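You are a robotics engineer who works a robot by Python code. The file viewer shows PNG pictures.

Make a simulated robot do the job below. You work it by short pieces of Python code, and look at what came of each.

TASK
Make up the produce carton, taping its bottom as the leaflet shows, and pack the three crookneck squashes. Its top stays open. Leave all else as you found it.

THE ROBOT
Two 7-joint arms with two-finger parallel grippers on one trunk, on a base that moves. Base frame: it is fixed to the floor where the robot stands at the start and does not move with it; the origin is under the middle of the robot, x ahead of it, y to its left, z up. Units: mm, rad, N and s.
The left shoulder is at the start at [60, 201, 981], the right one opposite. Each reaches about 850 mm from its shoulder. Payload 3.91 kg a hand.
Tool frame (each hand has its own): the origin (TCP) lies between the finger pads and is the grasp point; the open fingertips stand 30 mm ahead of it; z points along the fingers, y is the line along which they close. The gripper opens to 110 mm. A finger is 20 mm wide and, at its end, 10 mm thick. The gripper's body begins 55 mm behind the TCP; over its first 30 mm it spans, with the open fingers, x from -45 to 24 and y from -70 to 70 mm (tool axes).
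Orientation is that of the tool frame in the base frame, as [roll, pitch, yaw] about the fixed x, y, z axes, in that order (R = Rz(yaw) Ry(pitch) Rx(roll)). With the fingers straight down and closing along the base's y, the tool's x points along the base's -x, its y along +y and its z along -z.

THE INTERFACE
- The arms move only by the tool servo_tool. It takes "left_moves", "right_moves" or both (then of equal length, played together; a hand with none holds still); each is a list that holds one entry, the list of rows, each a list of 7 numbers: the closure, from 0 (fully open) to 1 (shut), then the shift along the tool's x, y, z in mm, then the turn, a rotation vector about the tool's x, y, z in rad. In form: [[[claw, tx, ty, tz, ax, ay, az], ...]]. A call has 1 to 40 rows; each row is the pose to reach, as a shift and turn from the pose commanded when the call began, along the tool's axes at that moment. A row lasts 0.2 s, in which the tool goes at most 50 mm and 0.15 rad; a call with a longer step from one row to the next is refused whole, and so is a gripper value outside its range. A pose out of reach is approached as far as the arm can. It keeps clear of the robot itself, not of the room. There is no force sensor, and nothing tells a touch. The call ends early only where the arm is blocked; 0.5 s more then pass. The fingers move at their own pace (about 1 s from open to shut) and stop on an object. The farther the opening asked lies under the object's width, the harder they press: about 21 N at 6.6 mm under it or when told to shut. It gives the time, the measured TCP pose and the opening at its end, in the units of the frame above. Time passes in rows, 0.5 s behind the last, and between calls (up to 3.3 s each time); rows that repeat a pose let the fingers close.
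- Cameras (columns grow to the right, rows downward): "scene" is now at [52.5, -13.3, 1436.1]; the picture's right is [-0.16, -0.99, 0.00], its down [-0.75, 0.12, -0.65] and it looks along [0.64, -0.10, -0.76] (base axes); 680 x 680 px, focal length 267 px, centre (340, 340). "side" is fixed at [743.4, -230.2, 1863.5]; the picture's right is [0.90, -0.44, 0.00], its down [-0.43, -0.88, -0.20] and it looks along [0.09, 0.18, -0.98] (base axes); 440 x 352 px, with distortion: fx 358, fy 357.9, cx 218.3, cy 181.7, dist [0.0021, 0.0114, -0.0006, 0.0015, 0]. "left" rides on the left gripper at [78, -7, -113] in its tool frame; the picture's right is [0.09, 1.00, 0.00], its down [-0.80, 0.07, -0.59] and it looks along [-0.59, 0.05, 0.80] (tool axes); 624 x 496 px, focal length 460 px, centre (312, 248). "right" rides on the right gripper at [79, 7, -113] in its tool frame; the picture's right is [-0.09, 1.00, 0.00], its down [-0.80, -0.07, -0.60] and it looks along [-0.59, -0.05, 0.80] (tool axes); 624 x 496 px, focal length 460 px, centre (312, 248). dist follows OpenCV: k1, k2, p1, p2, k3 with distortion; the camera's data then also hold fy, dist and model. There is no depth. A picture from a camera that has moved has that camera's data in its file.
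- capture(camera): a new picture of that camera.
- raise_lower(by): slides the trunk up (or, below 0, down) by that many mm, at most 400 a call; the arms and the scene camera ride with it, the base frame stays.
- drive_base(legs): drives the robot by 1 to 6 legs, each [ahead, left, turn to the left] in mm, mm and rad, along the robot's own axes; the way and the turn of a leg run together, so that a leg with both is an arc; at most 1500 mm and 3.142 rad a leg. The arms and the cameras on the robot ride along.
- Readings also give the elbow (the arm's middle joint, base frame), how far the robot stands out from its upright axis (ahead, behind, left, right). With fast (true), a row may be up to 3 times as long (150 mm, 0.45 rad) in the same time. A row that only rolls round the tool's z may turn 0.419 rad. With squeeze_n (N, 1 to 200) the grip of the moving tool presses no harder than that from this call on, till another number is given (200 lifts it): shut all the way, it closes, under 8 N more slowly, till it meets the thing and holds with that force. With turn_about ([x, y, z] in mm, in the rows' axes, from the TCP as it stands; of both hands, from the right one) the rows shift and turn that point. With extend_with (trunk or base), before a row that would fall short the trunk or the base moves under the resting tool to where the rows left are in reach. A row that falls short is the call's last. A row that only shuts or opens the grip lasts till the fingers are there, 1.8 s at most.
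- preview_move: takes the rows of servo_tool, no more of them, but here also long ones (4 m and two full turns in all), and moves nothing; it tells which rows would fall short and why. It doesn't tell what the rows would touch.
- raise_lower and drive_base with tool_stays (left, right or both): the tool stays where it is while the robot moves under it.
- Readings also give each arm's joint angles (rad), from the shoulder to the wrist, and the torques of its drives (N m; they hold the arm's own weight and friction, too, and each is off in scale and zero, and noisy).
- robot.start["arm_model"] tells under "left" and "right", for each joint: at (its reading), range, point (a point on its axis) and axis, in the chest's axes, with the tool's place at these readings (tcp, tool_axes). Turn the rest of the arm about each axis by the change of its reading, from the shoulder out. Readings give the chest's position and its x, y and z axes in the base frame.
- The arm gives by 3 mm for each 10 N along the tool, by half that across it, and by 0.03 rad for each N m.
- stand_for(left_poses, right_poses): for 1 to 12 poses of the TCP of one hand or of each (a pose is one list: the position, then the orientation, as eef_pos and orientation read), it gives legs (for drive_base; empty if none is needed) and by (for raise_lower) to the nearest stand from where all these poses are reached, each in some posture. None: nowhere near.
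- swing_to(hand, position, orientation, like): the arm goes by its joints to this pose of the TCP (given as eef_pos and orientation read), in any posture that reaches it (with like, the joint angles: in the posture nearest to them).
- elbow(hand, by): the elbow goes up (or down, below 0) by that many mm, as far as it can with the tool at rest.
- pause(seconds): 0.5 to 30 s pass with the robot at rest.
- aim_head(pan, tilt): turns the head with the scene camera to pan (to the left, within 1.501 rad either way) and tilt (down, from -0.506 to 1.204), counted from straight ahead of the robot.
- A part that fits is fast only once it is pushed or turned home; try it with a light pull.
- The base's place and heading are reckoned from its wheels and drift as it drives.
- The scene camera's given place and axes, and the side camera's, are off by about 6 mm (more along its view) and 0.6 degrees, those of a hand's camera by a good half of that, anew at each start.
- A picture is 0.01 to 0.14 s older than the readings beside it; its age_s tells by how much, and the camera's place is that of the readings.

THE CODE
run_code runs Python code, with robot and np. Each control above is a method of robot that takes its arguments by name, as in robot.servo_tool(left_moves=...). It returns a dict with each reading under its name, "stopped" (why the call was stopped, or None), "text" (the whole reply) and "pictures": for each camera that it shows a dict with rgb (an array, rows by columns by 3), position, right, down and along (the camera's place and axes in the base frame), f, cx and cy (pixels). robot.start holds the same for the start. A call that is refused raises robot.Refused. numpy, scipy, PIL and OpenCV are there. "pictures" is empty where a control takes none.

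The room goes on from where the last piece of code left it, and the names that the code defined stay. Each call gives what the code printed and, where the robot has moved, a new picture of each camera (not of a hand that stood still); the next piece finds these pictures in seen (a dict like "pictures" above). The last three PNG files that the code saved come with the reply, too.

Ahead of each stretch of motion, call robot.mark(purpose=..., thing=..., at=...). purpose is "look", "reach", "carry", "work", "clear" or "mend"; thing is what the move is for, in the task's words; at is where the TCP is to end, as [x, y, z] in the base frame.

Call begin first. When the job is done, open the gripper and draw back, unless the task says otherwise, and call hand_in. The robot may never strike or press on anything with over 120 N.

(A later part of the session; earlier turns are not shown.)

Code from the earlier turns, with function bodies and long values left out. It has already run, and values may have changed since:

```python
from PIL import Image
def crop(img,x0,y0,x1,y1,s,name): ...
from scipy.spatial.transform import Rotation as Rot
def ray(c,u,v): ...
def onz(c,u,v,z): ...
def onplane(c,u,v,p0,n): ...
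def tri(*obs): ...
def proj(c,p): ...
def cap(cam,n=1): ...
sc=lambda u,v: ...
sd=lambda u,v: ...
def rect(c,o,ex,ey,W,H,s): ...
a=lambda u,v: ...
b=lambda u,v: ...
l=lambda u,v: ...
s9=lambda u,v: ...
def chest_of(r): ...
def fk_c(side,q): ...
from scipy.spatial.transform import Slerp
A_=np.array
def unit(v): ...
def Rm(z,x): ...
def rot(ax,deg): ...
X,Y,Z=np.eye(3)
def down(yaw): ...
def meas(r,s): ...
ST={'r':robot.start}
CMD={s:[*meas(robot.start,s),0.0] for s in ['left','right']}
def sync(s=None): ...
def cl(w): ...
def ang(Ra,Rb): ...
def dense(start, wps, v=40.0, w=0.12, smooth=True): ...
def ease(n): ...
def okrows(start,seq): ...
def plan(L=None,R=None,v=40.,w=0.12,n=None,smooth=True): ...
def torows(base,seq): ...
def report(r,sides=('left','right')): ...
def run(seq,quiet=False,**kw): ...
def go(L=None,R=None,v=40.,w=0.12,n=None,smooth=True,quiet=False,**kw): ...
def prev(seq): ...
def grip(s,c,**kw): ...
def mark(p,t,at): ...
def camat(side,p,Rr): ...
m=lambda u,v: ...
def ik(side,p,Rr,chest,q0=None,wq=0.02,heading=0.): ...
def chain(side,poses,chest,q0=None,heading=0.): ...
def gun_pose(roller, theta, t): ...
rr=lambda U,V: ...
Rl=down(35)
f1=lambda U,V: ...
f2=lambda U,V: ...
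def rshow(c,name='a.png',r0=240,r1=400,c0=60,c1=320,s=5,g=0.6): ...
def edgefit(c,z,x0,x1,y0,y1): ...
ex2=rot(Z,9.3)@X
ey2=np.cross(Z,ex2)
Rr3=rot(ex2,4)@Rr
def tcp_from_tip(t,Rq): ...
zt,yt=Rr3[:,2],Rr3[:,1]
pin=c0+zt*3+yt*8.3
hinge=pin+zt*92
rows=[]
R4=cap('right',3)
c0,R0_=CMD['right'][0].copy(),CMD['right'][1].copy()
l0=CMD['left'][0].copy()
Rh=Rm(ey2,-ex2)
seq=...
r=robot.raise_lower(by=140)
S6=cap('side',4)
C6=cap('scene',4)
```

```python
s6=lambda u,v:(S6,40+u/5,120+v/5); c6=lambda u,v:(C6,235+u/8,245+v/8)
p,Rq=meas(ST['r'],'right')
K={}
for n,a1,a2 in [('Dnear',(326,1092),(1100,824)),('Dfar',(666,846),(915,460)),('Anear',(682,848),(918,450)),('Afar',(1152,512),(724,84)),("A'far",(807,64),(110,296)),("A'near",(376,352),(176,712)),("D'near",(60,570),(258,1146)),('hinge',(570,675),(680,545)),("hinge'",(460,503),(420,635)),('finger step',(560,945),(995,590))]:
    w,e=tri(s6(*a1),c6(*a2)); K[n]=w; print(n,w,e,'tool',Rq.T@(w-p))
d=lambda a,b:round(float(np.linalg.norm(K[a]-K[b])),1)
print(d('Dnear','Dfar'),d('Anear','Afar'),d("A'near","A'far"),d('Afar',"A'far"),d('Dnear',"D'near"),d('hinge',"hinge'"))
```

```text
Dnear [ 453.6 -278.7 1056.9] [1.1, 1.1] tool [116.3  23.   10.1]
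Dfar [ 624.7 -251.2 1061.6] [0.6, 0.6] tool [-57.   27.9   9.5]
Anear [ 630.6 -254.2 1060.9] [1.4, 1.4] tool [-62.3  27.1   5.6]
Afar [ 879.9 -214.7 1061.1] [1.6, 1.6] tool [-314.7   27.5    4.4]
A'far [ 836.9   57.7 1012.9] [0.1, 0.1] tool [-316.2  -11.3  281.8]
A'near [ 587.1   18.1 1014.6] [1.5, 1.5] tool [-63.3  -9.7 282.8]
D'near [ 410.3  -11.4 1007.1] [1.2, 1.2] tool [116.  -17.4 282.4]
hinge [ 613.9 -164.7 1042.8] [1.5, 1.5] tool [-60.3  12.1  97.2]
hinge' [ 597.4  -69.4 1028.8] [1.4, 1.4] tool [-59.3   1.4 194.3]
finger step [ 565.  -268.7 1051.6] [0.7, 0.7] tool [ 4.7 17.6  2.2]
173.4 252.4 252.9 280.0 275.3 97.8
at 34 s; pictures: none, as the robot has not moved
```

```python
def en(psi): e=rot(Z,psi)@X; return e,np.cross(Z,e)
def RRight(psi,dl):
    e,n=en(psi); return Rm(-Z*np.cos(np.radians(dl))+n*np.sin(np.radians(dl)),-e)
def RLeft(psi,tl=8,dl=0):
    e,n=en(psi); return rot(e,dl)@Rm(-Z*np.cos(np.radians(tl))-e*np.sin(np.radians(tl)),e)
psi=38; e,n=en(psi)
pR=A_([440,-150,1135.]); RR=RRight(psi,9.5)
pL=pR+e*132+n*26+Z*50; RL=RLeft(psi)
seq=plan(L=[(A_([560,60,1165]),down(-60),cl(14)),(A_([545,10,1188]),down(-115)),(pL,RL,cl(14))],R=[(A_([500,-225,1105]),Slerp([0,1],Rot.from_matrix([CMD['right'][1],RR]))(0.5).as_matrix()),(pR,RR)])
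print(len(seq['left'])); prev(seq)
ch=ST['r']['chest position']
chain('left',[('p%d'%i,p,R_) for i,(p,R_,c) in enumerate(seq['left'][::4]+seq['left'][-1:])],ch,ST['r']['left_joint angles'])
chain('right',[('p%d'%i,p,R_) for i,(p,R_,c) in enumerate(seq['right'][::4]+seq['right'][-1:])],ch,ST['r']['right_joint angles'])
```

```text
24
every row is in reach
p0         err 0 0 q -0.12  0.76  0.08  1.05 -0.41  1.42  0.32 elb [ 291.  141. 1360.] wr [ 589.   60. 1312.]
p1         err 0 0 q -0.10  0.71  0.17  1.06 -0.45  1.48 -0.08 elb [ 279.  152. 1368.] wr [ 576.   60. 1340.]
p2         err 0 0 q -0.07  0.67  0.26  1.07 -0.50  1.54 -0.52 elb [ 269.  162. 1374.] wr [ 564.   60. 1363.]
p3         err 0 0 q -0.05  0.65  0.35  1.07 -0.54  1.58 -0.95 elb [ 265.  168. 1375.] wr [ 556.   54. 1379.]
p4         err 0 0 q -0.06  0.67  0.44  1.05 -0.58  1.63 -1.34 elb [ 269.  163. 1373.] wr [ 549.   26. 1391.]
p5         err 0 0 q -0.08  0.72  0.55  1.03 -0.58  1.68 -1.70 elb [ 282.  155. 1364.] wr [ 548.   -6. 1392.]
p6         err 0 0 q -0.10  0.77  0.60  1.00 -0.56  1.72 -1.86 elb [ 295.  145. 1355.] wr [ 551.  -31. 1388.]
p0         err 0 0 q  0.45  1.13  0.33  1.03  0.73  1.61 -0.55 elb [ 336. -494. 1209.] wr [ 602. -471. 1048.]
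p1         err 0 0 q  0.38  0.94  0.29  1.17  0.61  1.53 -0.56 elb [ 316. -481. 1271.] wr [ 588. -449. 1122.]
p2         err 0 0 q  0.26  0.78  0.25  1.28  0.46  1.45 -0.52 elb [ 290. -459. 1325.] wr [ 569. -409. 1194.]
p3         err 0 0 q  0.12  0.65  0.22  1.38  0.29  1.37 -0.45 elb [ 263. -433. 1365.] wr [ 544. -357. 1253.]
p4         err 0 0 q -0.06  0.56  0.19  1.44  0.10  1.32 -0.32 elb [ 240. -406. 1392.] wr [ 514. -292. 1298.]
p5         err 0 0 q -0.27  0.53  0.16  1.49 -0.11  1.31 -0.15 elb [ 224. -377. 1409.] wr [ 480. -217. 1329.]
p6         err 0 0 q -0.38  0.53  0.15  1.49 -0.22  1.33 -0.06 elb [ 220. -359. 1414.] wr [ 461. -177. 1337.]
at 34 s; pictures: scene, side
```

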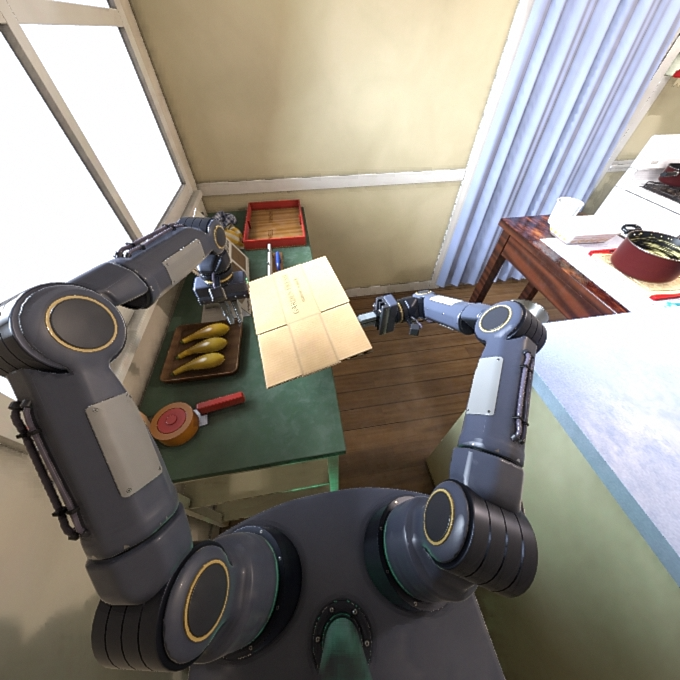

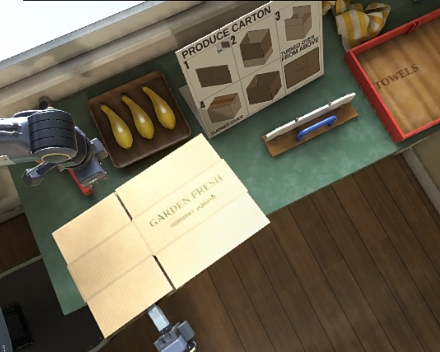

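```python
cor=A_([[-320,-13,282],[-320,25,4],[112,-19,282],[112,21,8],[-130,-13,282]],float)
pts=A_([[p+R_@c_ for c_ in cor] for p,R_,c in seq['right']])
print(pts[::3,0]); print('min z',pts[...,2].min())
bad=[q for q in pts.reshape(-1,3) if (q[0]>840 and q[1]>75) or (q[1]>100 and q[2]<900) or q[2]<838]
print('bad',bad)
if not bad:
    run(seq)
```

```text
[[ 836.6   61.3 1011. ]
 [ 804.3   76.7  997.8]
 [ 771.6   88.8  978.9]
 [ 743.    95.2  956. ]
 [ 718.8   95.9  929.9]
 [ 699.2   92.6  904.6]
 [ 684.2   86.1  881.5]
 [ 673.8   77.   861. ]]
min z 853.169751646928
bad []
left pos [ 528.7  -48.7 1183.6] err [ 0.7 -0.5 -1.4] angerr 0.2 w 14.1 q [-0.1, 0.76, 0.61, 1.02, -0.56, 1.71, -1.86] tq [-5.84, -16.55, 2.85, -5.48, 0.21, -0.04, 0.03] elb [293.5, 143.8, 1360.5]
right pos [ 439.3 -149.1 1134.8] err [-0.7  0.9 -0.2] angerr 0.5 w 2.6 q [-0.38, 0.53, 0.14, 1.5, -0.21, 1.32, -0.06] tq [-4.6, -11.42, 2.87, -6.44, 0.2, -0.04, -0.07] elb [220.4, -357.4, 1418.1]
t 39.2 chest [0.2, -116.4, 1121.3] stopped None
at 39 s; pictures: scene, right, left, side
```

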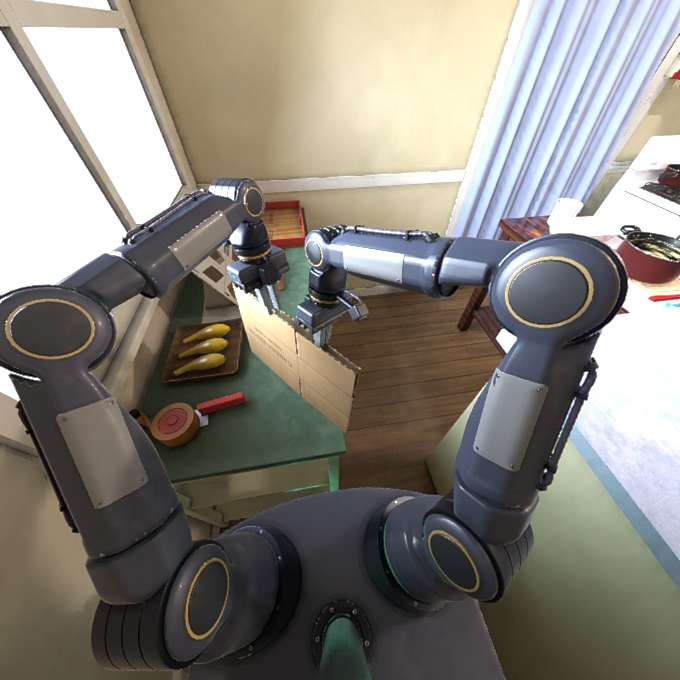

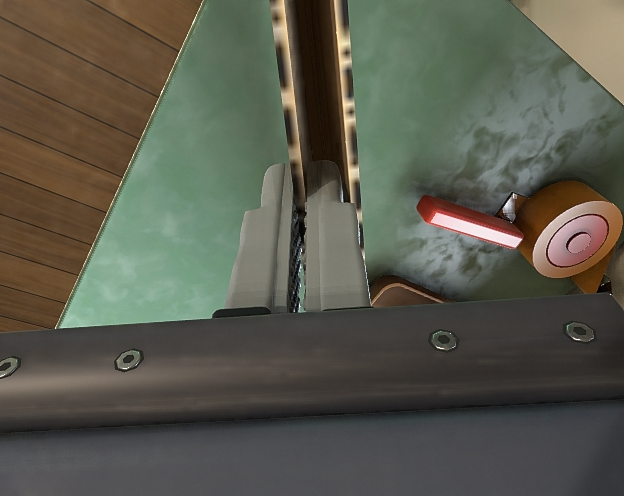

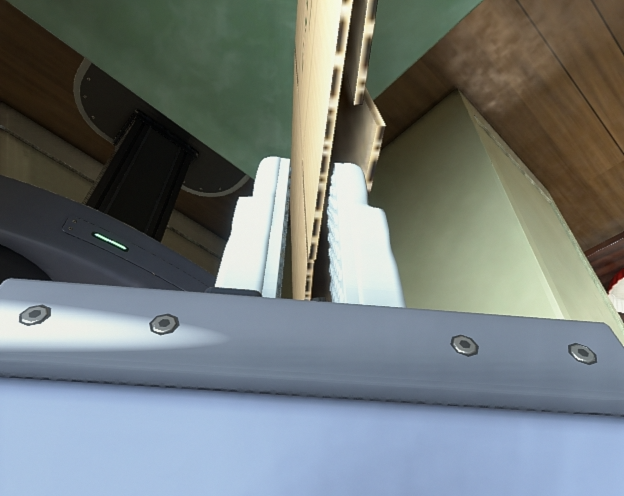

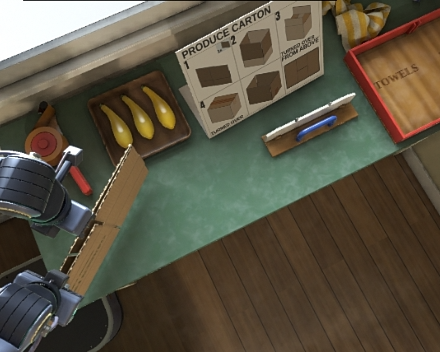

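```python
L7=cap('left',3); R7=cap('right',3)
crop(L7['rgb'],240,40,420,310,5,'a.png')
pl,Rlq=meas(ST['r'],'left'); pr_,Rq=meas(ST['r'],'right')
def enz(w): return A_([(w-pr_)@e,(w-pr_)@n,w[2]])
print('left tcp',enz(pl))
for nm,u,v in [('A edge',346,10),('A edge',331,115),('A edge',315,235),('B edge',371,10),('B corner',358,103),('C corner',382,126),('C edge',370,187)]:
    print(nm,enz(onz(L7,u,v,1131 if nm[0]!='B' else 1127)))
for nm,u,v in [('C',276,10),('C',294,150),('D',342,10),('D',353,150)]:
    print(nm,enz(onz(R7,u,v,1131 if nm[0]=='C' else 1127)))
```

```text
left tcp [ 132.3   24.1 1183.6]
A edge [ 179.4   17.7 1131. ]
A edge [ 143.6   18.2 1131. ]
A edge [  83.8   18.6 1131. ]
B edge [ 178.9    9.4 1127. ]
B corner [ 147.2    8.6 1127. ]
C corner [ 141.    -1.1 1131. ]
C edge [ 112.9   -1.6 1131. ]
C [ -61.    -3.1 1131. ]
C [ -26.4   -3.  1131. ]
D [ -58.5   13.2 1127. ]
D [ -21.7   14.4 1127. ]
at 39 s; pictures: a.png
```

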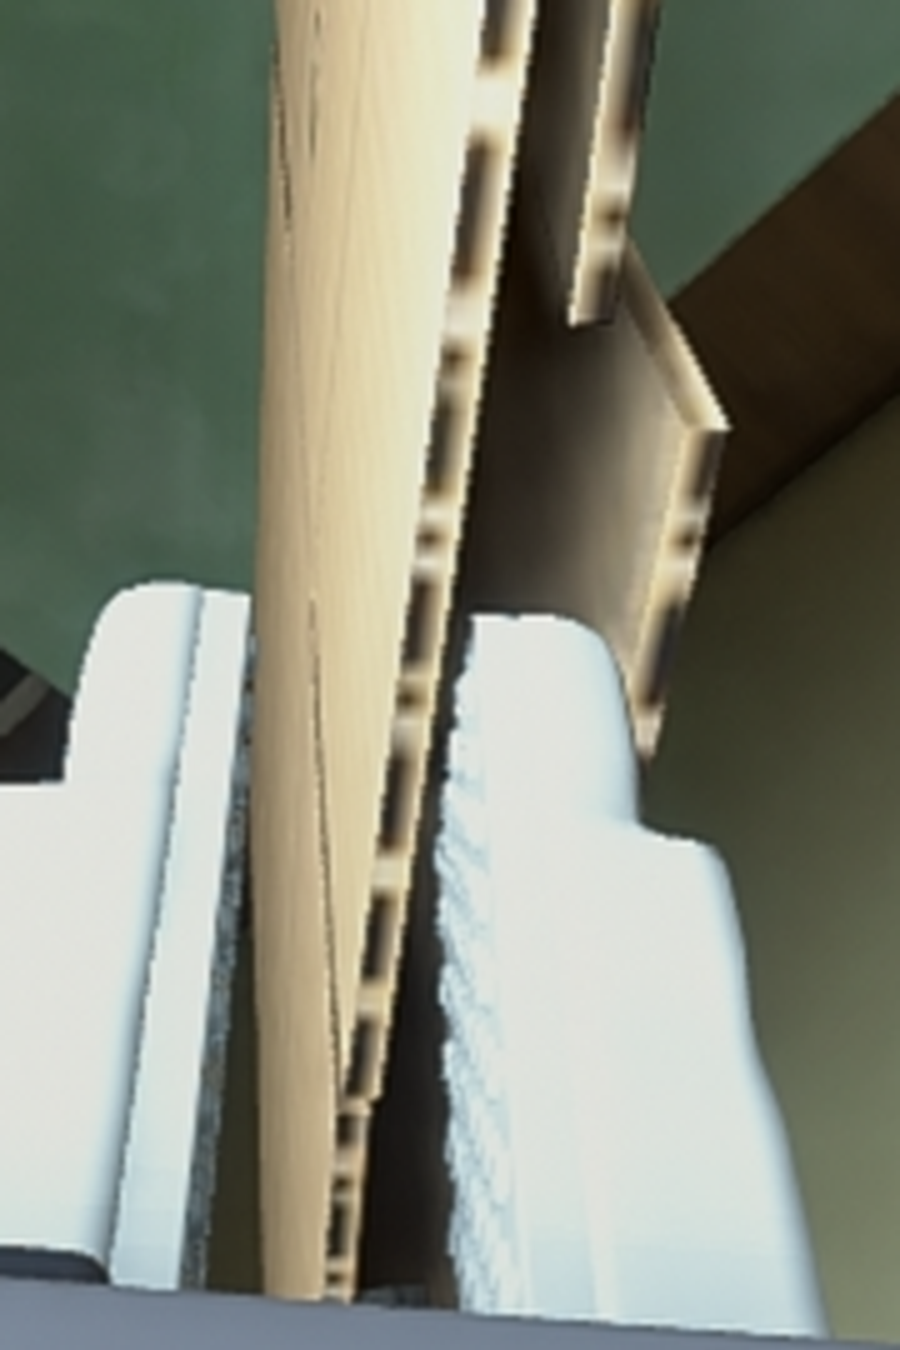

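```python
yy=[(Rlq.T@(onplane(L7,u,v,pl+Rlq[:,2]*27,Rlq[:,2])-pl)) for u,v in [(334,163),(290,159)]]; print(yy)
off=(yy[0][1]+yy[1][1])/2; print('cam y offset',off)
nA=18.2+off   # tool y is -n
RR=RRight(psi,6.3)
pRc=CMD['right'][0].copy(); errL=pl-CMD['left'][0]; errL[2]=0
base=pr_.copy(); base[2]=0
pLg=base+e*131.5+n*nA+Z*1132-errL
mark('reach','produce carton',pLg)
r=go(L=[(pLg+n*2.5+Z*36,RL),(pLg+n*2.5,RL)],R=[(pRc,RR),(pRc,RR)],v=14,smooth=False)
L8=cap('left',1)
r=run({'left':[(pLg+n*1.5,RL,1.0),(pLg,RL,1.0),(pLg,RL,1.0)]})
Image.fromarray(np.hstack([L8['rgb'][40:310,200:440],cap('left')['rgb'][40:310,200:440]])).resize((1440,810),Image.LANCZOS).save('a.png')
```

```text
[array([10.8,  6.9, 27. ]), array([10.9, -7.8, 27. ])]
cam y offset -0.4713394827546611
left pos [ 529.3  -50.7 1131.3] err [-0.5  1.  -0.7] angerr 0.3 w 14.0 q [-0.05, 0.79, 0.59, 1.14, -0.58, 1.56, -1.84] tq [-5.75, -15.78, 3.2, -5.09, 0.23, -0.3, 0.1] elb [301.1, 151.5, 1348.4]
right pos [ 439.1 -149.9 1135.2] err [-0.9  0.1  0.2] angerr 0.6 w 2.6 q [-0.42, 0.53, 0.12, 1.51, -0.26, 1.32, -0.02] tq [-4.72, -11.99, 3.49, -7.13, 0.31, -0.26, -0.17] elb [212.5, -353.4, 1421.8]
t 40.8 chest [0.2, -116.2, 1121.3] stopped None
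left pos [ 531.4  -52.3 1130.3] err [ 0.1  1.4 -1.7] angerr 0.3 w 2.9 q [-0.06, 0.8, 0.59, 1.13, -0.58, 1.57, -1.84] tq [-5.72, -16.44, 3.06, -5.47, 0.14, -0.46, 0.24] elb [302.8, 151.4, 1347.8]
t 41.8 chest [0.2, -116.2, 1121.3] stopped None
at 42 s; pictures: scene, right, left, side, a.png
```

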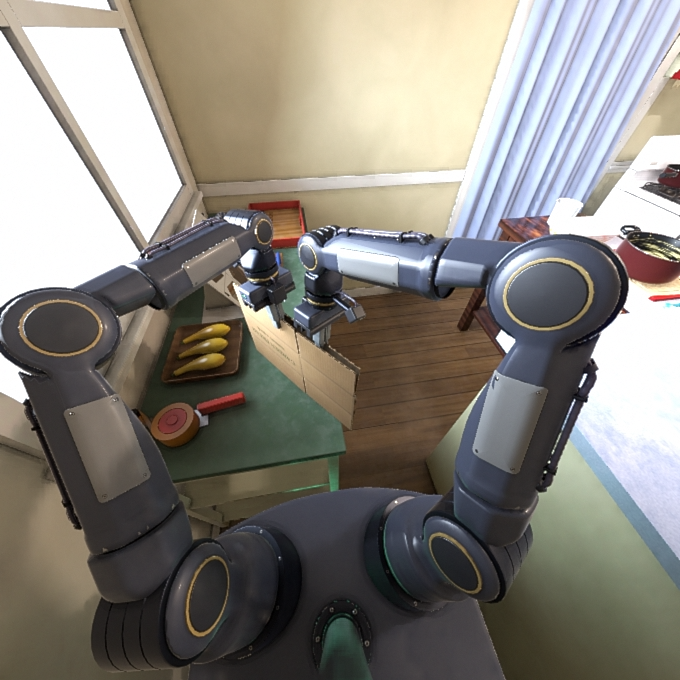

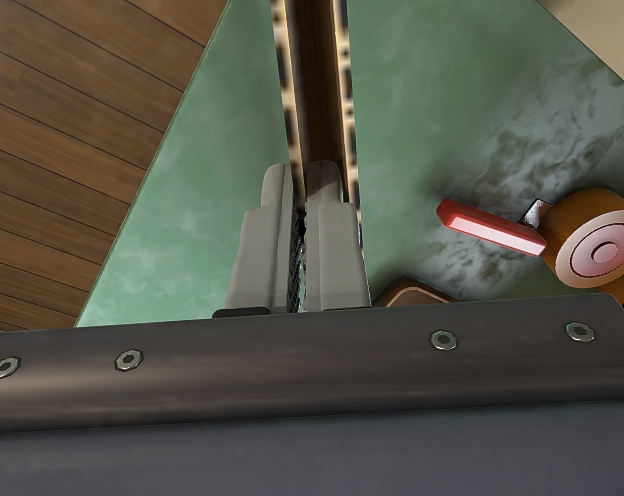

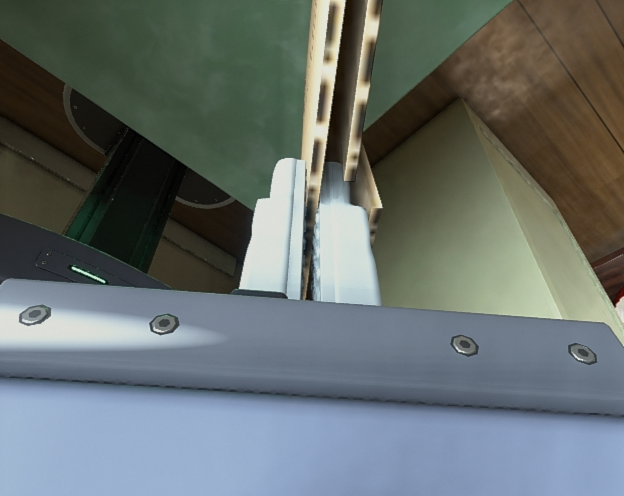

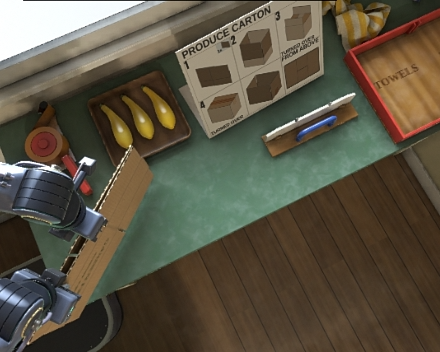

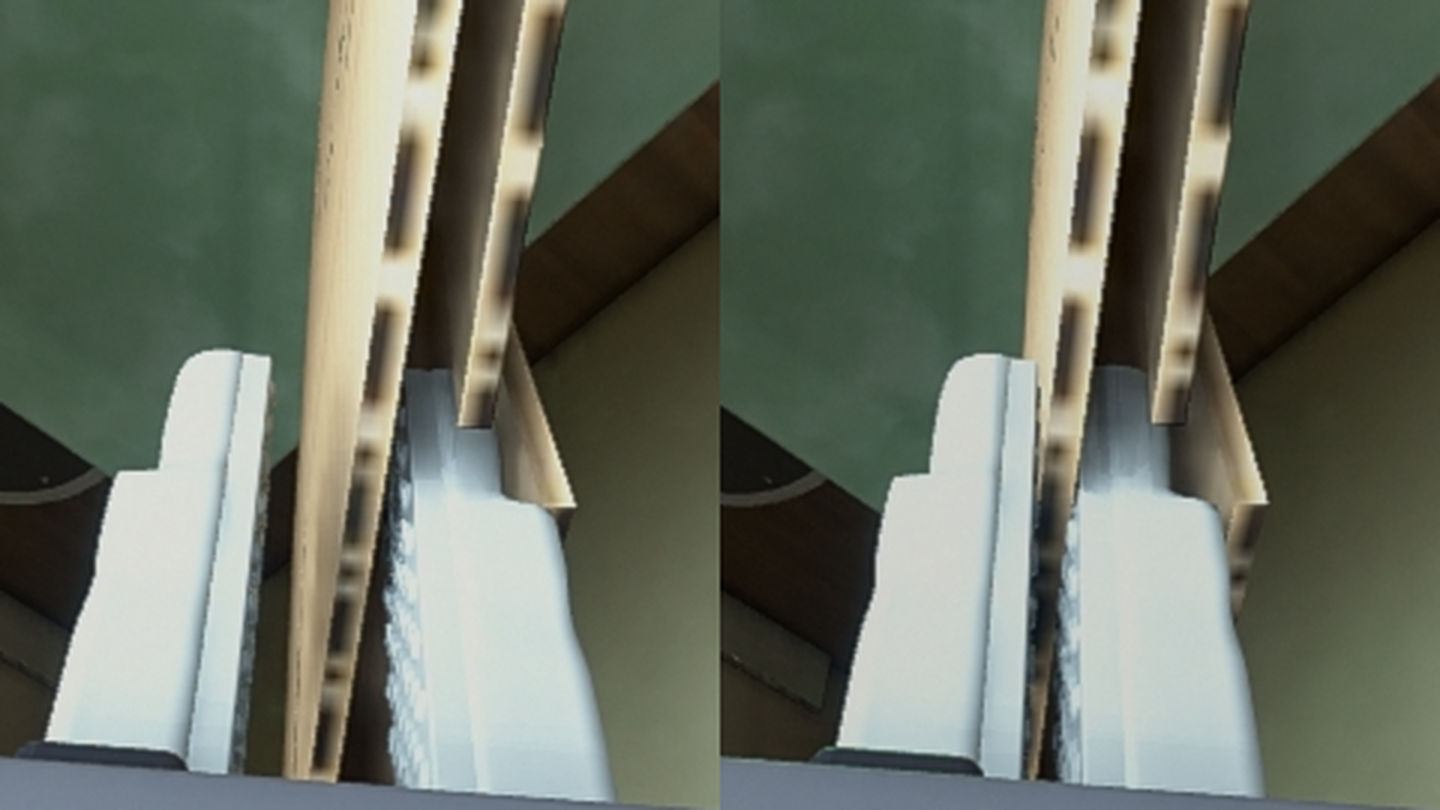

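```python
Wd=178.; phi0=2.7
pR0=CMD['right'][0].copy(); pL0=CMD['left'][0].copy()
e,n=en(38); rel0=A_([(pL0-pR0)@e,(pL0-pR0)@n,(pL0-pR0)[2]])
cs=lambda d:A_([np.cos(np.radians(d)),np.sin(np.radians(d))])
def opened(phi,psi,c,dz=0):
    e,n=en(psi); k=Wd*cs(phi); k0=Wd*cs(phi0)
    pr=A_([c[0],c[1],pR0[2]+dz])-(15+k[0]/2)*e-(10+k[1]/2)*n
    pl=pr+(rel0[0]+k[0]-k0[0])*e+(rel0[1]+k[1]-k0[1])*n+Z*rel0[2]
    return (pl,RLeft(psi),1.0),(pr,RRight(psi,6.3),1.0)
cS=(pR0+(15+Wd*cs(phi0)[0]/2)*e+(10+Wd*cs(phi0)[1]/2)*n)[:2]; cE=A_([500,-45.]); print(cS,rel0)
def opseq(us):
    q=[opened(phi0+(90-phi0)*u,38+(20-38)*min(u,1),cS+(cE-cS)*min(u,1)) for u in us]
    return {'left':[a for a,b in q],'right':[b for a,b in q]}
mark('work','produce carton',opened(90,20,cE)[0][0])
prev(opseq(np.linspace(0,1.2,20)))
r=run(opseq(ease(8)*0.485))
```

```text
[513.1 -74.8] [131.2  19.7  -3. ]
every row is in reach
left pos [ 477.    -2.3 1131. ] err [ 0.5  1.4 -1. ] angerr 0.4 w 2.9 q [0.1, 0.61, 0.64, 1.42, -0.54, 1.49, -1.99] tq [-6.07, -13.96, 4.5, -4.3, 1.05, 0.14, -0.03] elb [252.6, 198.3, 1375.2]
right pos [ 472.3 -161.1 1134.9] err [-2.2  1.  -0.1] angerr 0.4 w 2.6 q [-0.4, 0.57, 0.08, 1.41, -0.26, 1.33, 0.04] tq [-5.11, -12.45, 3.36, -7.5, 0.35, -0.87, 0.08] elb [228.7, -350.5, 1413.0]
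t 43.7 chest [0.1, -116.0, 1121.3] stopped None
at 44 s; pictures: scene, right, left, side
```

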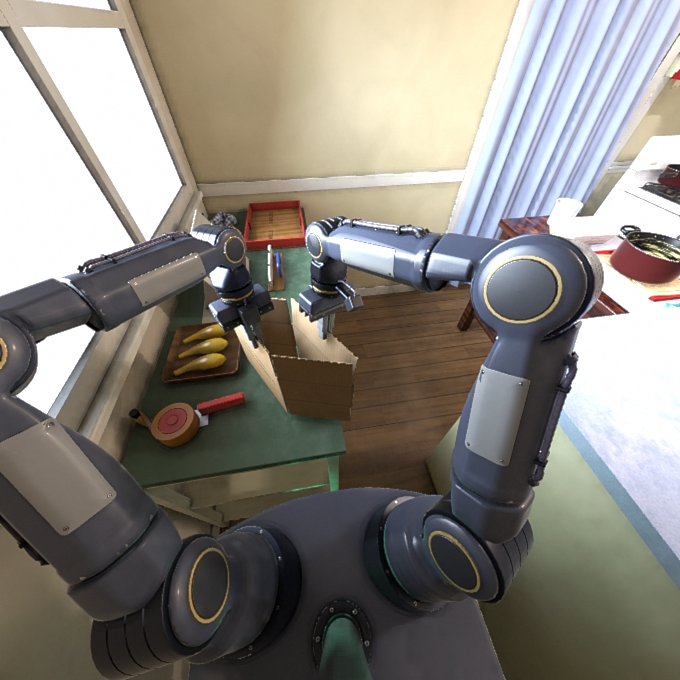

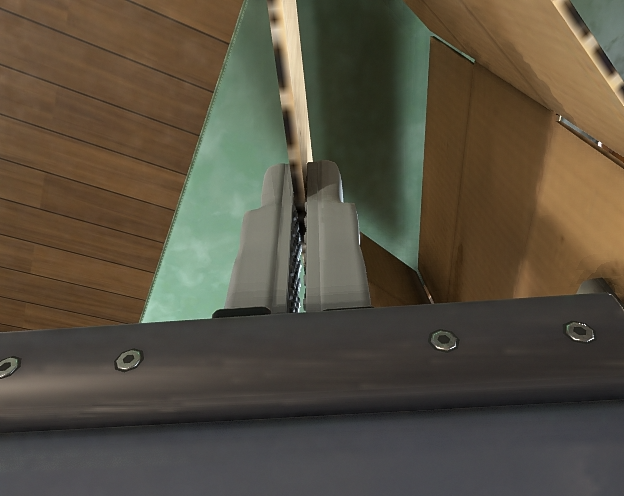

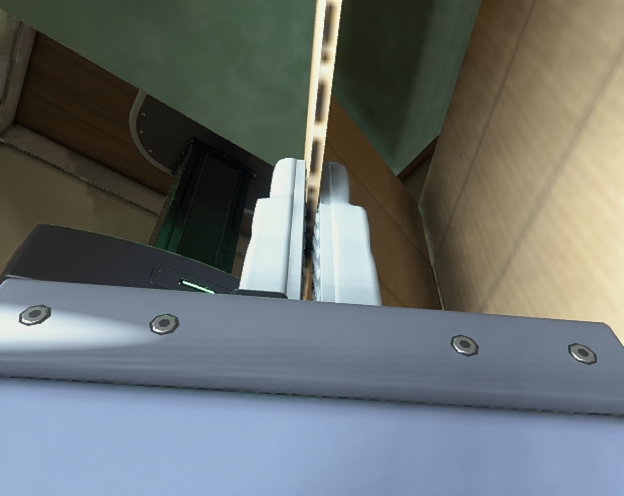

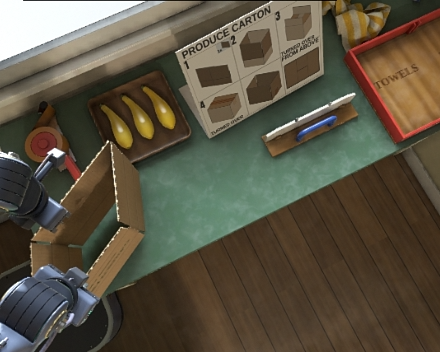

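```python
uo=(103-phi0)/(90-phi0)
r=run(opseq(0.485+ease(10)*(uo-0.485)))
```

```text
left pos [ 392.6   11.5 1131.3] err [-0.6  1.7 -0.7] angerr 0.5 w 2.9 q [0.2, 0.39, 0.72, 1.74, -0.46, 1.41, -2.11] tq [-4.86, -11.46, 3.99, -5.31, 0.99, -0.61, -0.11] elb [184.2, 214.4, 1406.4]
right pos [ 536.7 -133.9 1136.5] err [-1.1  0.3  1.5] angerr 0.6 w 2.5 q [-0.42, 0.78, 0.04, 1.1, -0.24, 1.42, 0.16] tq [-6.44, -14.8, 4.03, -6.76, 1.01, -0.53, 0.15] elb [273.8, -310.7, 1382.9]
t 46.2 chest [1.7, -116.4, 1121.2] stopped None
at 46 s; pictures: scene, right, left, side
```

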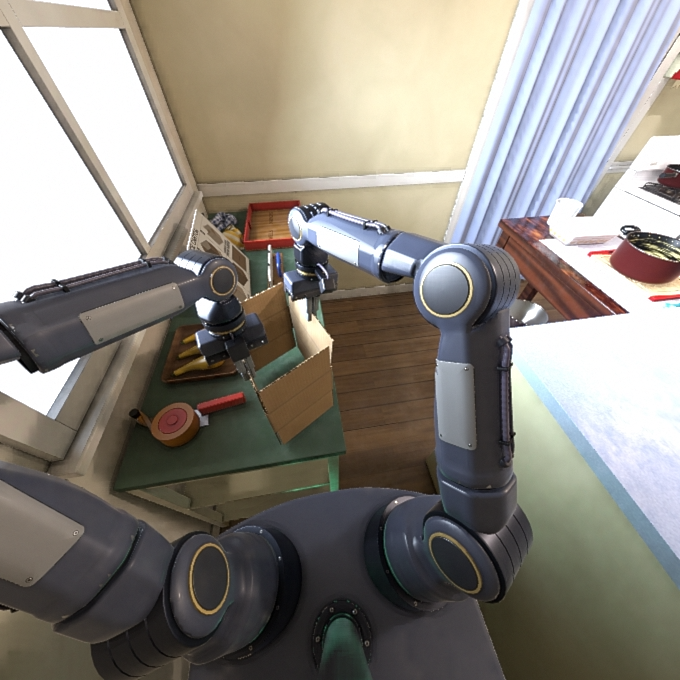

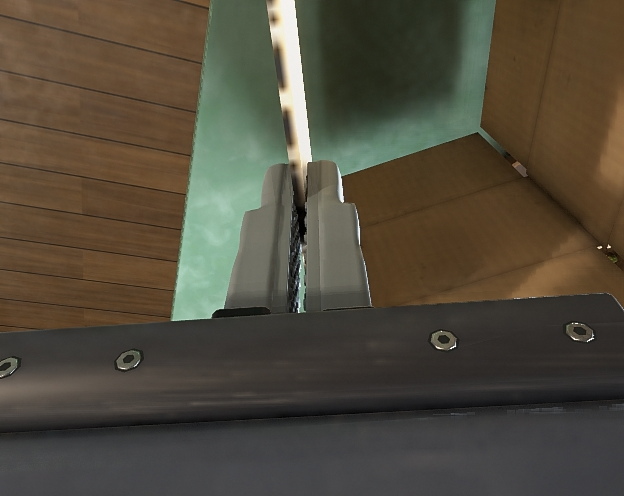

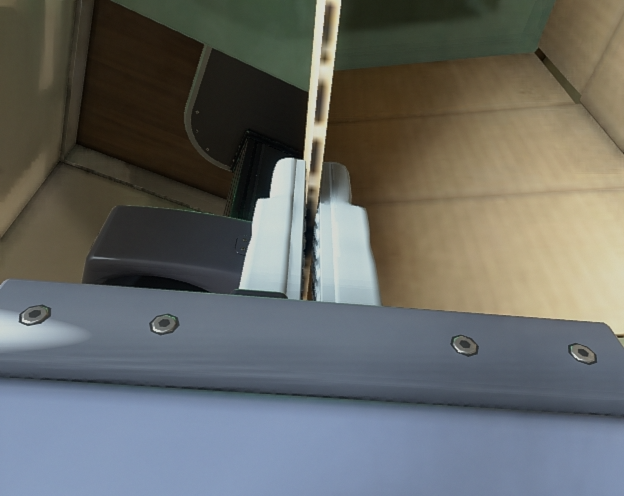

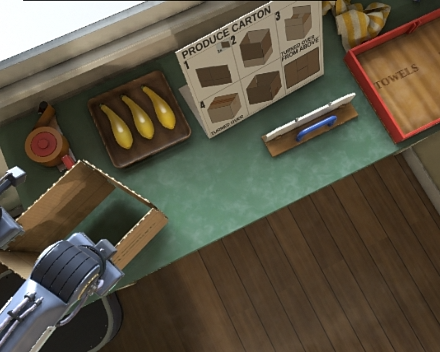

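```python
mark('carry','produce carton',opened(90,20,cE,-32)[1][0])
q=[opened(103-13*min(1,u*1.4),20,cE,-32*u) for u in ease(6)]
r=run({'left':[a for a,b in q],'right':[b for a,b in q]})
La=cap('left')
r=grip('left',cl(22))
L9=cap('left',2); S9=cap('side',4); C9=cap('scene',4); R9=cap('right',2)
Image.fromarray(np.hstack([La['rgb'],L9['rgb']])).save('a.png')
```

```text
left pos [ 410.4   20.8 1104.1] err [-0.9  2.   4.1] angerr 0.6 w 2.9 q [0.22, 0.45, 0.69, 1.73, -0.51, 1.36, -2.13] tq [-3.32, -6.68, 1.78, -1.62, 0.83, -0.9, -0.13] elb [203.2, 220.0, 1394.0]
right pos [ 519.6 -143.5 1107.2] err [-0.2 -0.3  4.2] angerr 0.6 w 2.5 q [-0.41, 0.73, 0.04, 1.26, -0.25, 1.29, 0.17] tq [-5.79, -9.35, 3.27, -4.32, 0.85, -0.55, 0.13] elb [268.0, -321.1, 1388.3]
t 47.6 chest [-0.1, -117.0, 1122.4] stopped None
left pos [ 408.7   20.4 1097. ] err [-2.6  1.6 -3. ] angerr 0.1 w 22.3 q [0.23, 0.46, 0.68, 1.74, -0.51, 1.34, -2.13] tq [-3.67, -12.8, 3.18, -4.89, 0.34, -0.09, 0.01] elb [204.7, 217.8, 1395.2]
t 48.4 chest [0.9, -117.1, 1121.5] stopped None
at 48 s; pictures: scene, right, left, side, a.png
```

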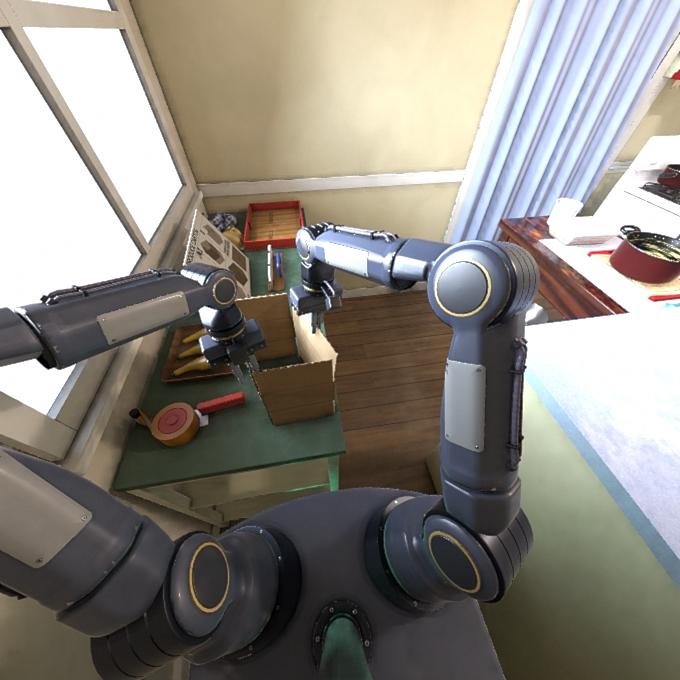

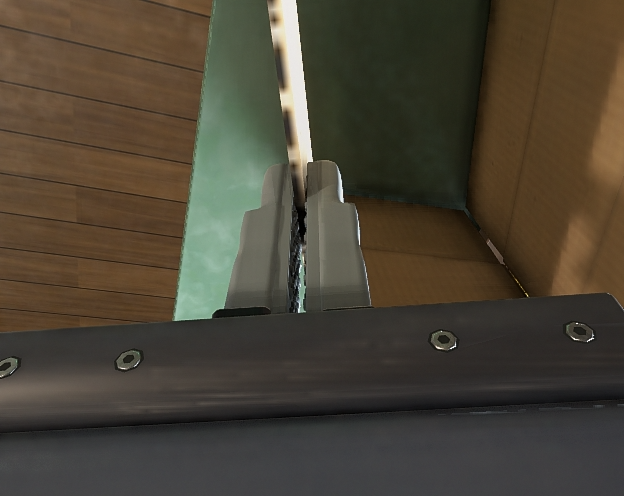

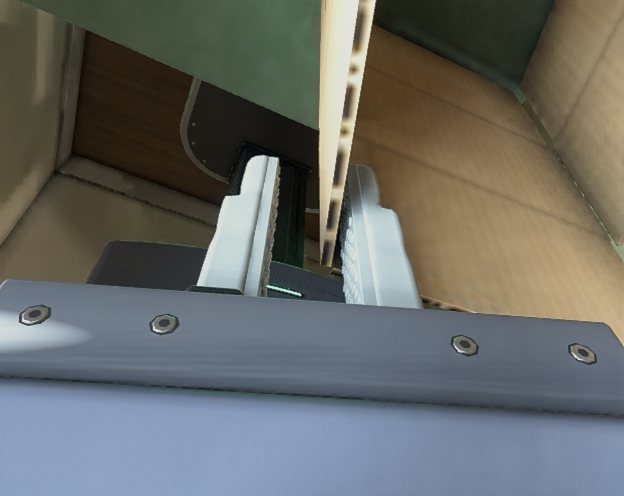

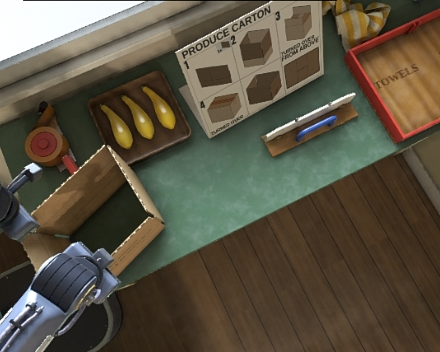

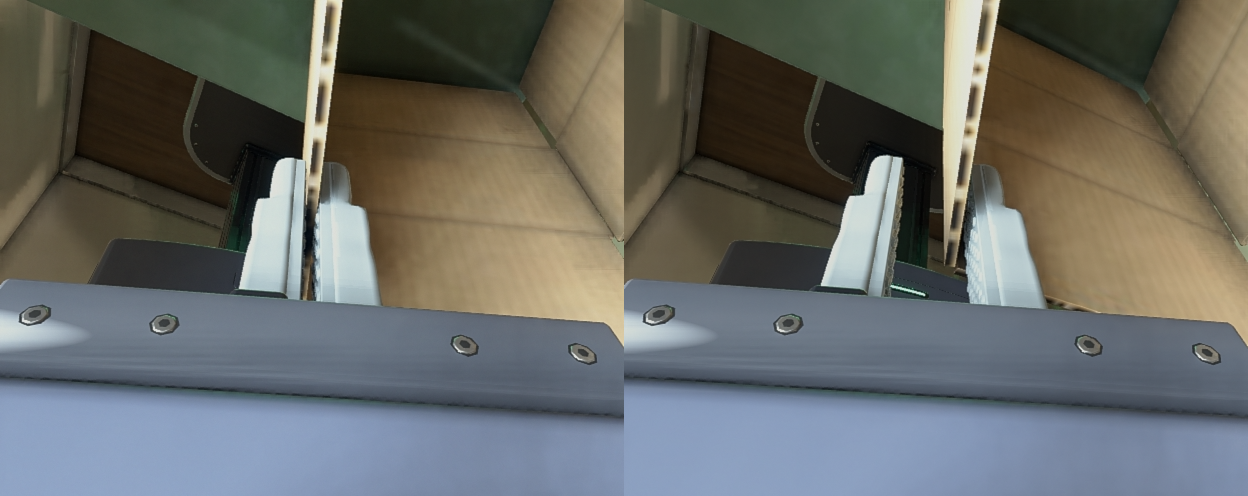

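```python
pl,Rlq=meas(ST['r'],'left'); pr_,Rq=meas(ST['r'],'right'); e,n=en(20)
print('left tcp',enz(pl),'right',pr_)
for nm,u,v in [('A corner',327,267),('A edge',357,50),('A edge',366,5),('D corner',333,269),('D edge',470,311)]:
    print(nm,enz(onz(L9,u,v,1104 if nm[0]=='A' else 1100)))
for nm,u,v in [('bottom corner AB',466,208),('B bottom',362,198),('A bottom',490,5)]:
    print(nm,enz(onz(R9,u,v,822)))
crop(S9['rgb'],0,130,180,310,6,'a.png'); crop(C9['rgb'],220,280,350,435,8,'b.png')
```

```text
left tcp [ -48.3  191.3 1097. ] right [ 519.5 -142.9 1108.1]
A corner [ -54.2  184.2 1104. ]
A edge [  10.1  185.4 1104. ]
A edge [  18.6  185.  1104. ]
D corner [ -59.2  181.7 1100. ]
D edge [ -75.3  132.3 1100. ]
bottom corner AB [194.9 181.8 822. ]
B bottom [165.3  69.8 822. ]
A bottom [ -0.1 178.7 822. ]
at 48 s; pictures: a.png, b.png
```

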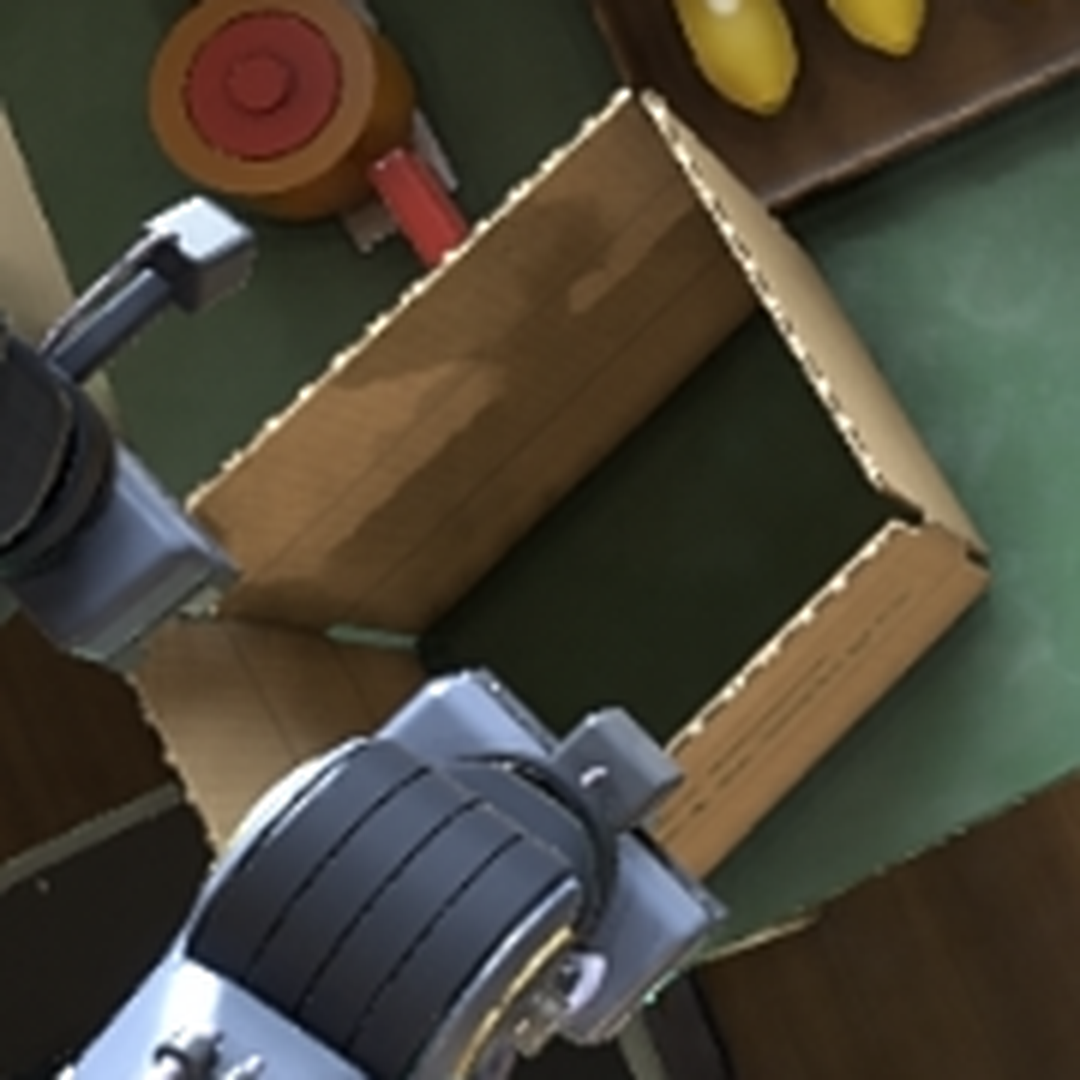

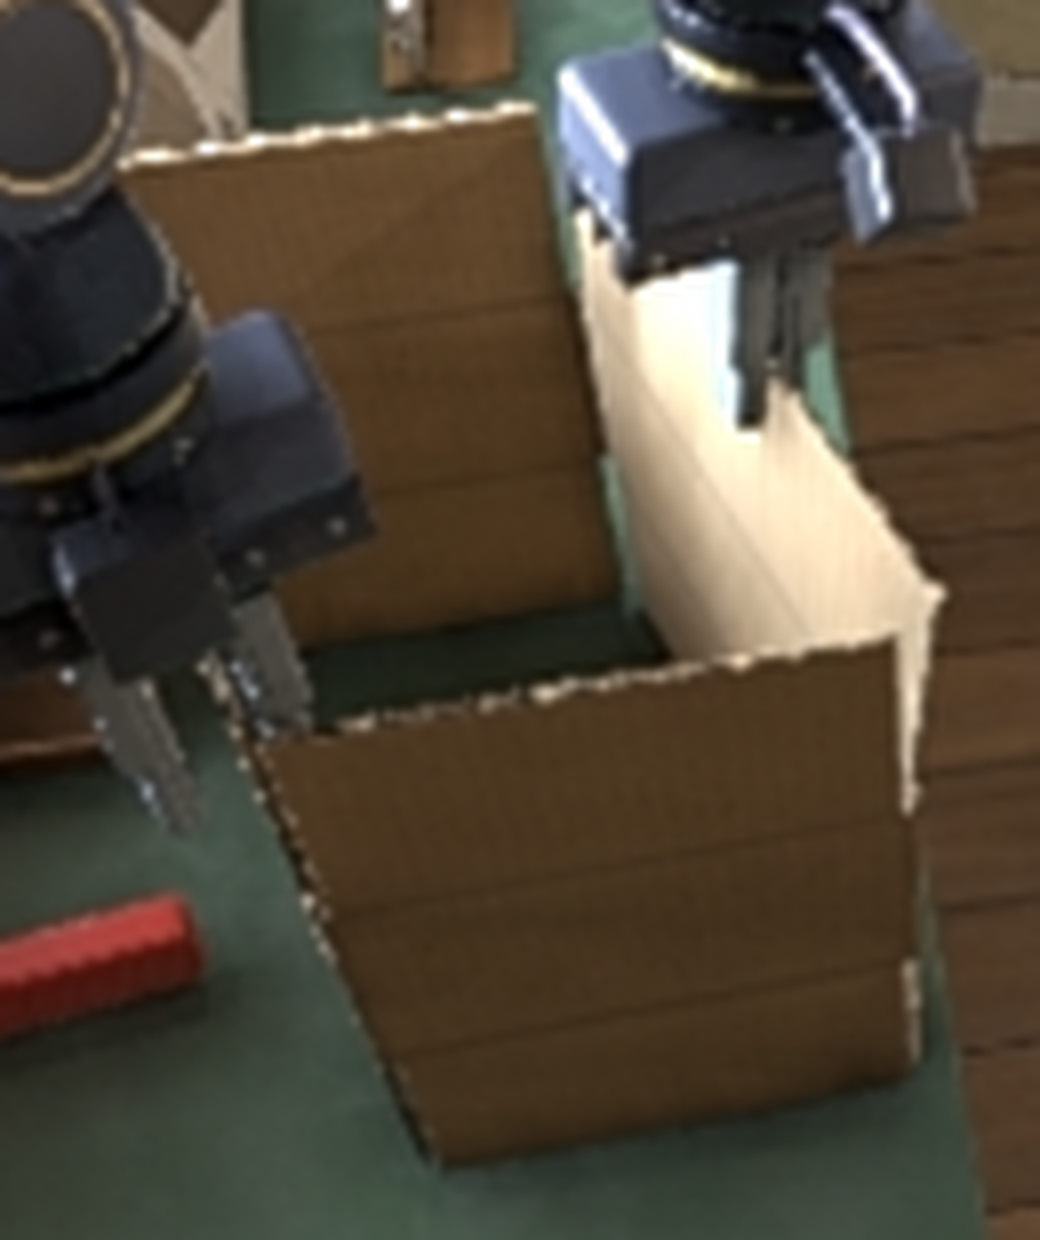

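```python
phiR=72.3
(plg,RLg,_),_=opened(90,20,cE,-32)
k=Wd*(cs(phiR)-cs(90)); plg=plg+k[0]*e+(k[1]+1.0)*n; plg[2]=1105.5
print(enz(plg))
mark('mend','produce carton',plg)
r=go(L=[(plg,RLg,cl(16))],v=25)
r=run({'left':[(plg,RLg,1.0)]})
pR0=CMD['right'][0].copy(); pR0[2]=1107.5; pL0=plg.copy()
phi0=phiR; rel0=A_([(pL0-pR0)@e,(pL0-pR0)@n,(pL0-pR0)[2]]); print(rel0)
cS=(pR0+(15+Wd*cs(phi0)[0]/2)*e+(10+Wd*cs(phi0)[1]/2)*n)[:2]
mark('work','produce carton',opened(123,20,cE,4)[0][0])
q=[opened(phiR+(123-phiR)*u,20,cS+(cE-cS)*u,4*min(1,u*6)) for u in ease(8)]
q+=[opened(123-33*u,20,cE,4-4*u**3) for u in ease(6)]
r=run({'left':[a for a,b in q],'right':[b for a,b in q]})
La=cap('left')
r=grip('left',cl(16))
L9=cap('left',2); S9=cap('side',4); C9=cap('scene',4); R9=cap('right',2)
Image.fromarray(np.hstack([La['rgb'],L9['rgb']])).save('a.png')
```

```text
[   7.7  181.5 1105.5]
left pos [ 463.1   31.  1103.5] err [-1.6  0.7 -2. ] angerr 0.2 w 19.9 q [0.2, 0.58, 0.65, 1.52, -0.56, 1.44, -2.2] tq [-3.92, -15.13, 3.35, -5.46, 0.27, -0.03, 0.02] elb [241.1, 218.1, 1374.2]
t 50.3 chest [1.1, -117.1, 1121.7] stopped None
left pos [ 463.1   32.1 1104.5] err [-1.6  1.8 -1. ] angerr 0.4 w 2.9 q [0.2, 0.58, 0.65, 1.52, -0.56, 1.44, -2.2] tq [-5.98, -13.16, 3.74, -5.28, 0.61, -0.5, 0.07] elb [240.1, 213.6, 1375.7]
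t 50.9 chest [1.0, -116.9, 1121.8] stopped None
[  7.6 181.8  -2. ]
left pos [ 410.1   21.6 1104. ] err [-0.8  1.9 -1.5] angerr 0.2 w 3.0 q [0.24, 0.45, 0.7, 1.73, -0.51, 1.36, -2.13] tq [-4.31, -11.72, 3.46, -5.57, 0.37, -0.67, -0.08] elb [203.3, 220.8, 1393.6]
right pos [ 519.8 -143.2 1107.4] err [ 0.  -0.  -0.1] angerr 0.5 w 2.5 q [-0.41, 0.72, 0.04, 1.26, -0.24, 1.29, 0.17] tq [-5.59, -14.37, 3.63, -6.13, 0.74, -0.07, -0.02] elb [263.9, -324.0, 1389.0]
t 54.2 chest [1.3, -117.4, 1120.8] stopped None
left pos [ 410.    21.1 1103.8] err [-0.9  1.4 -1.7] angerr 0.3 w 16.1 q [0.24, 0.45, 0.7, 1.73, -0.51, 1.36, -2.13] tq [-3.52, -12.8, 3.06, -4.81, 0.15, -0.12, 0.03] elb [200.9, 219.4, 1394.8]
t 54.9 chest [1.3, -117.4, 1120.8] stopped None
at 55 s; pictures: scene, left, side, a.png
```

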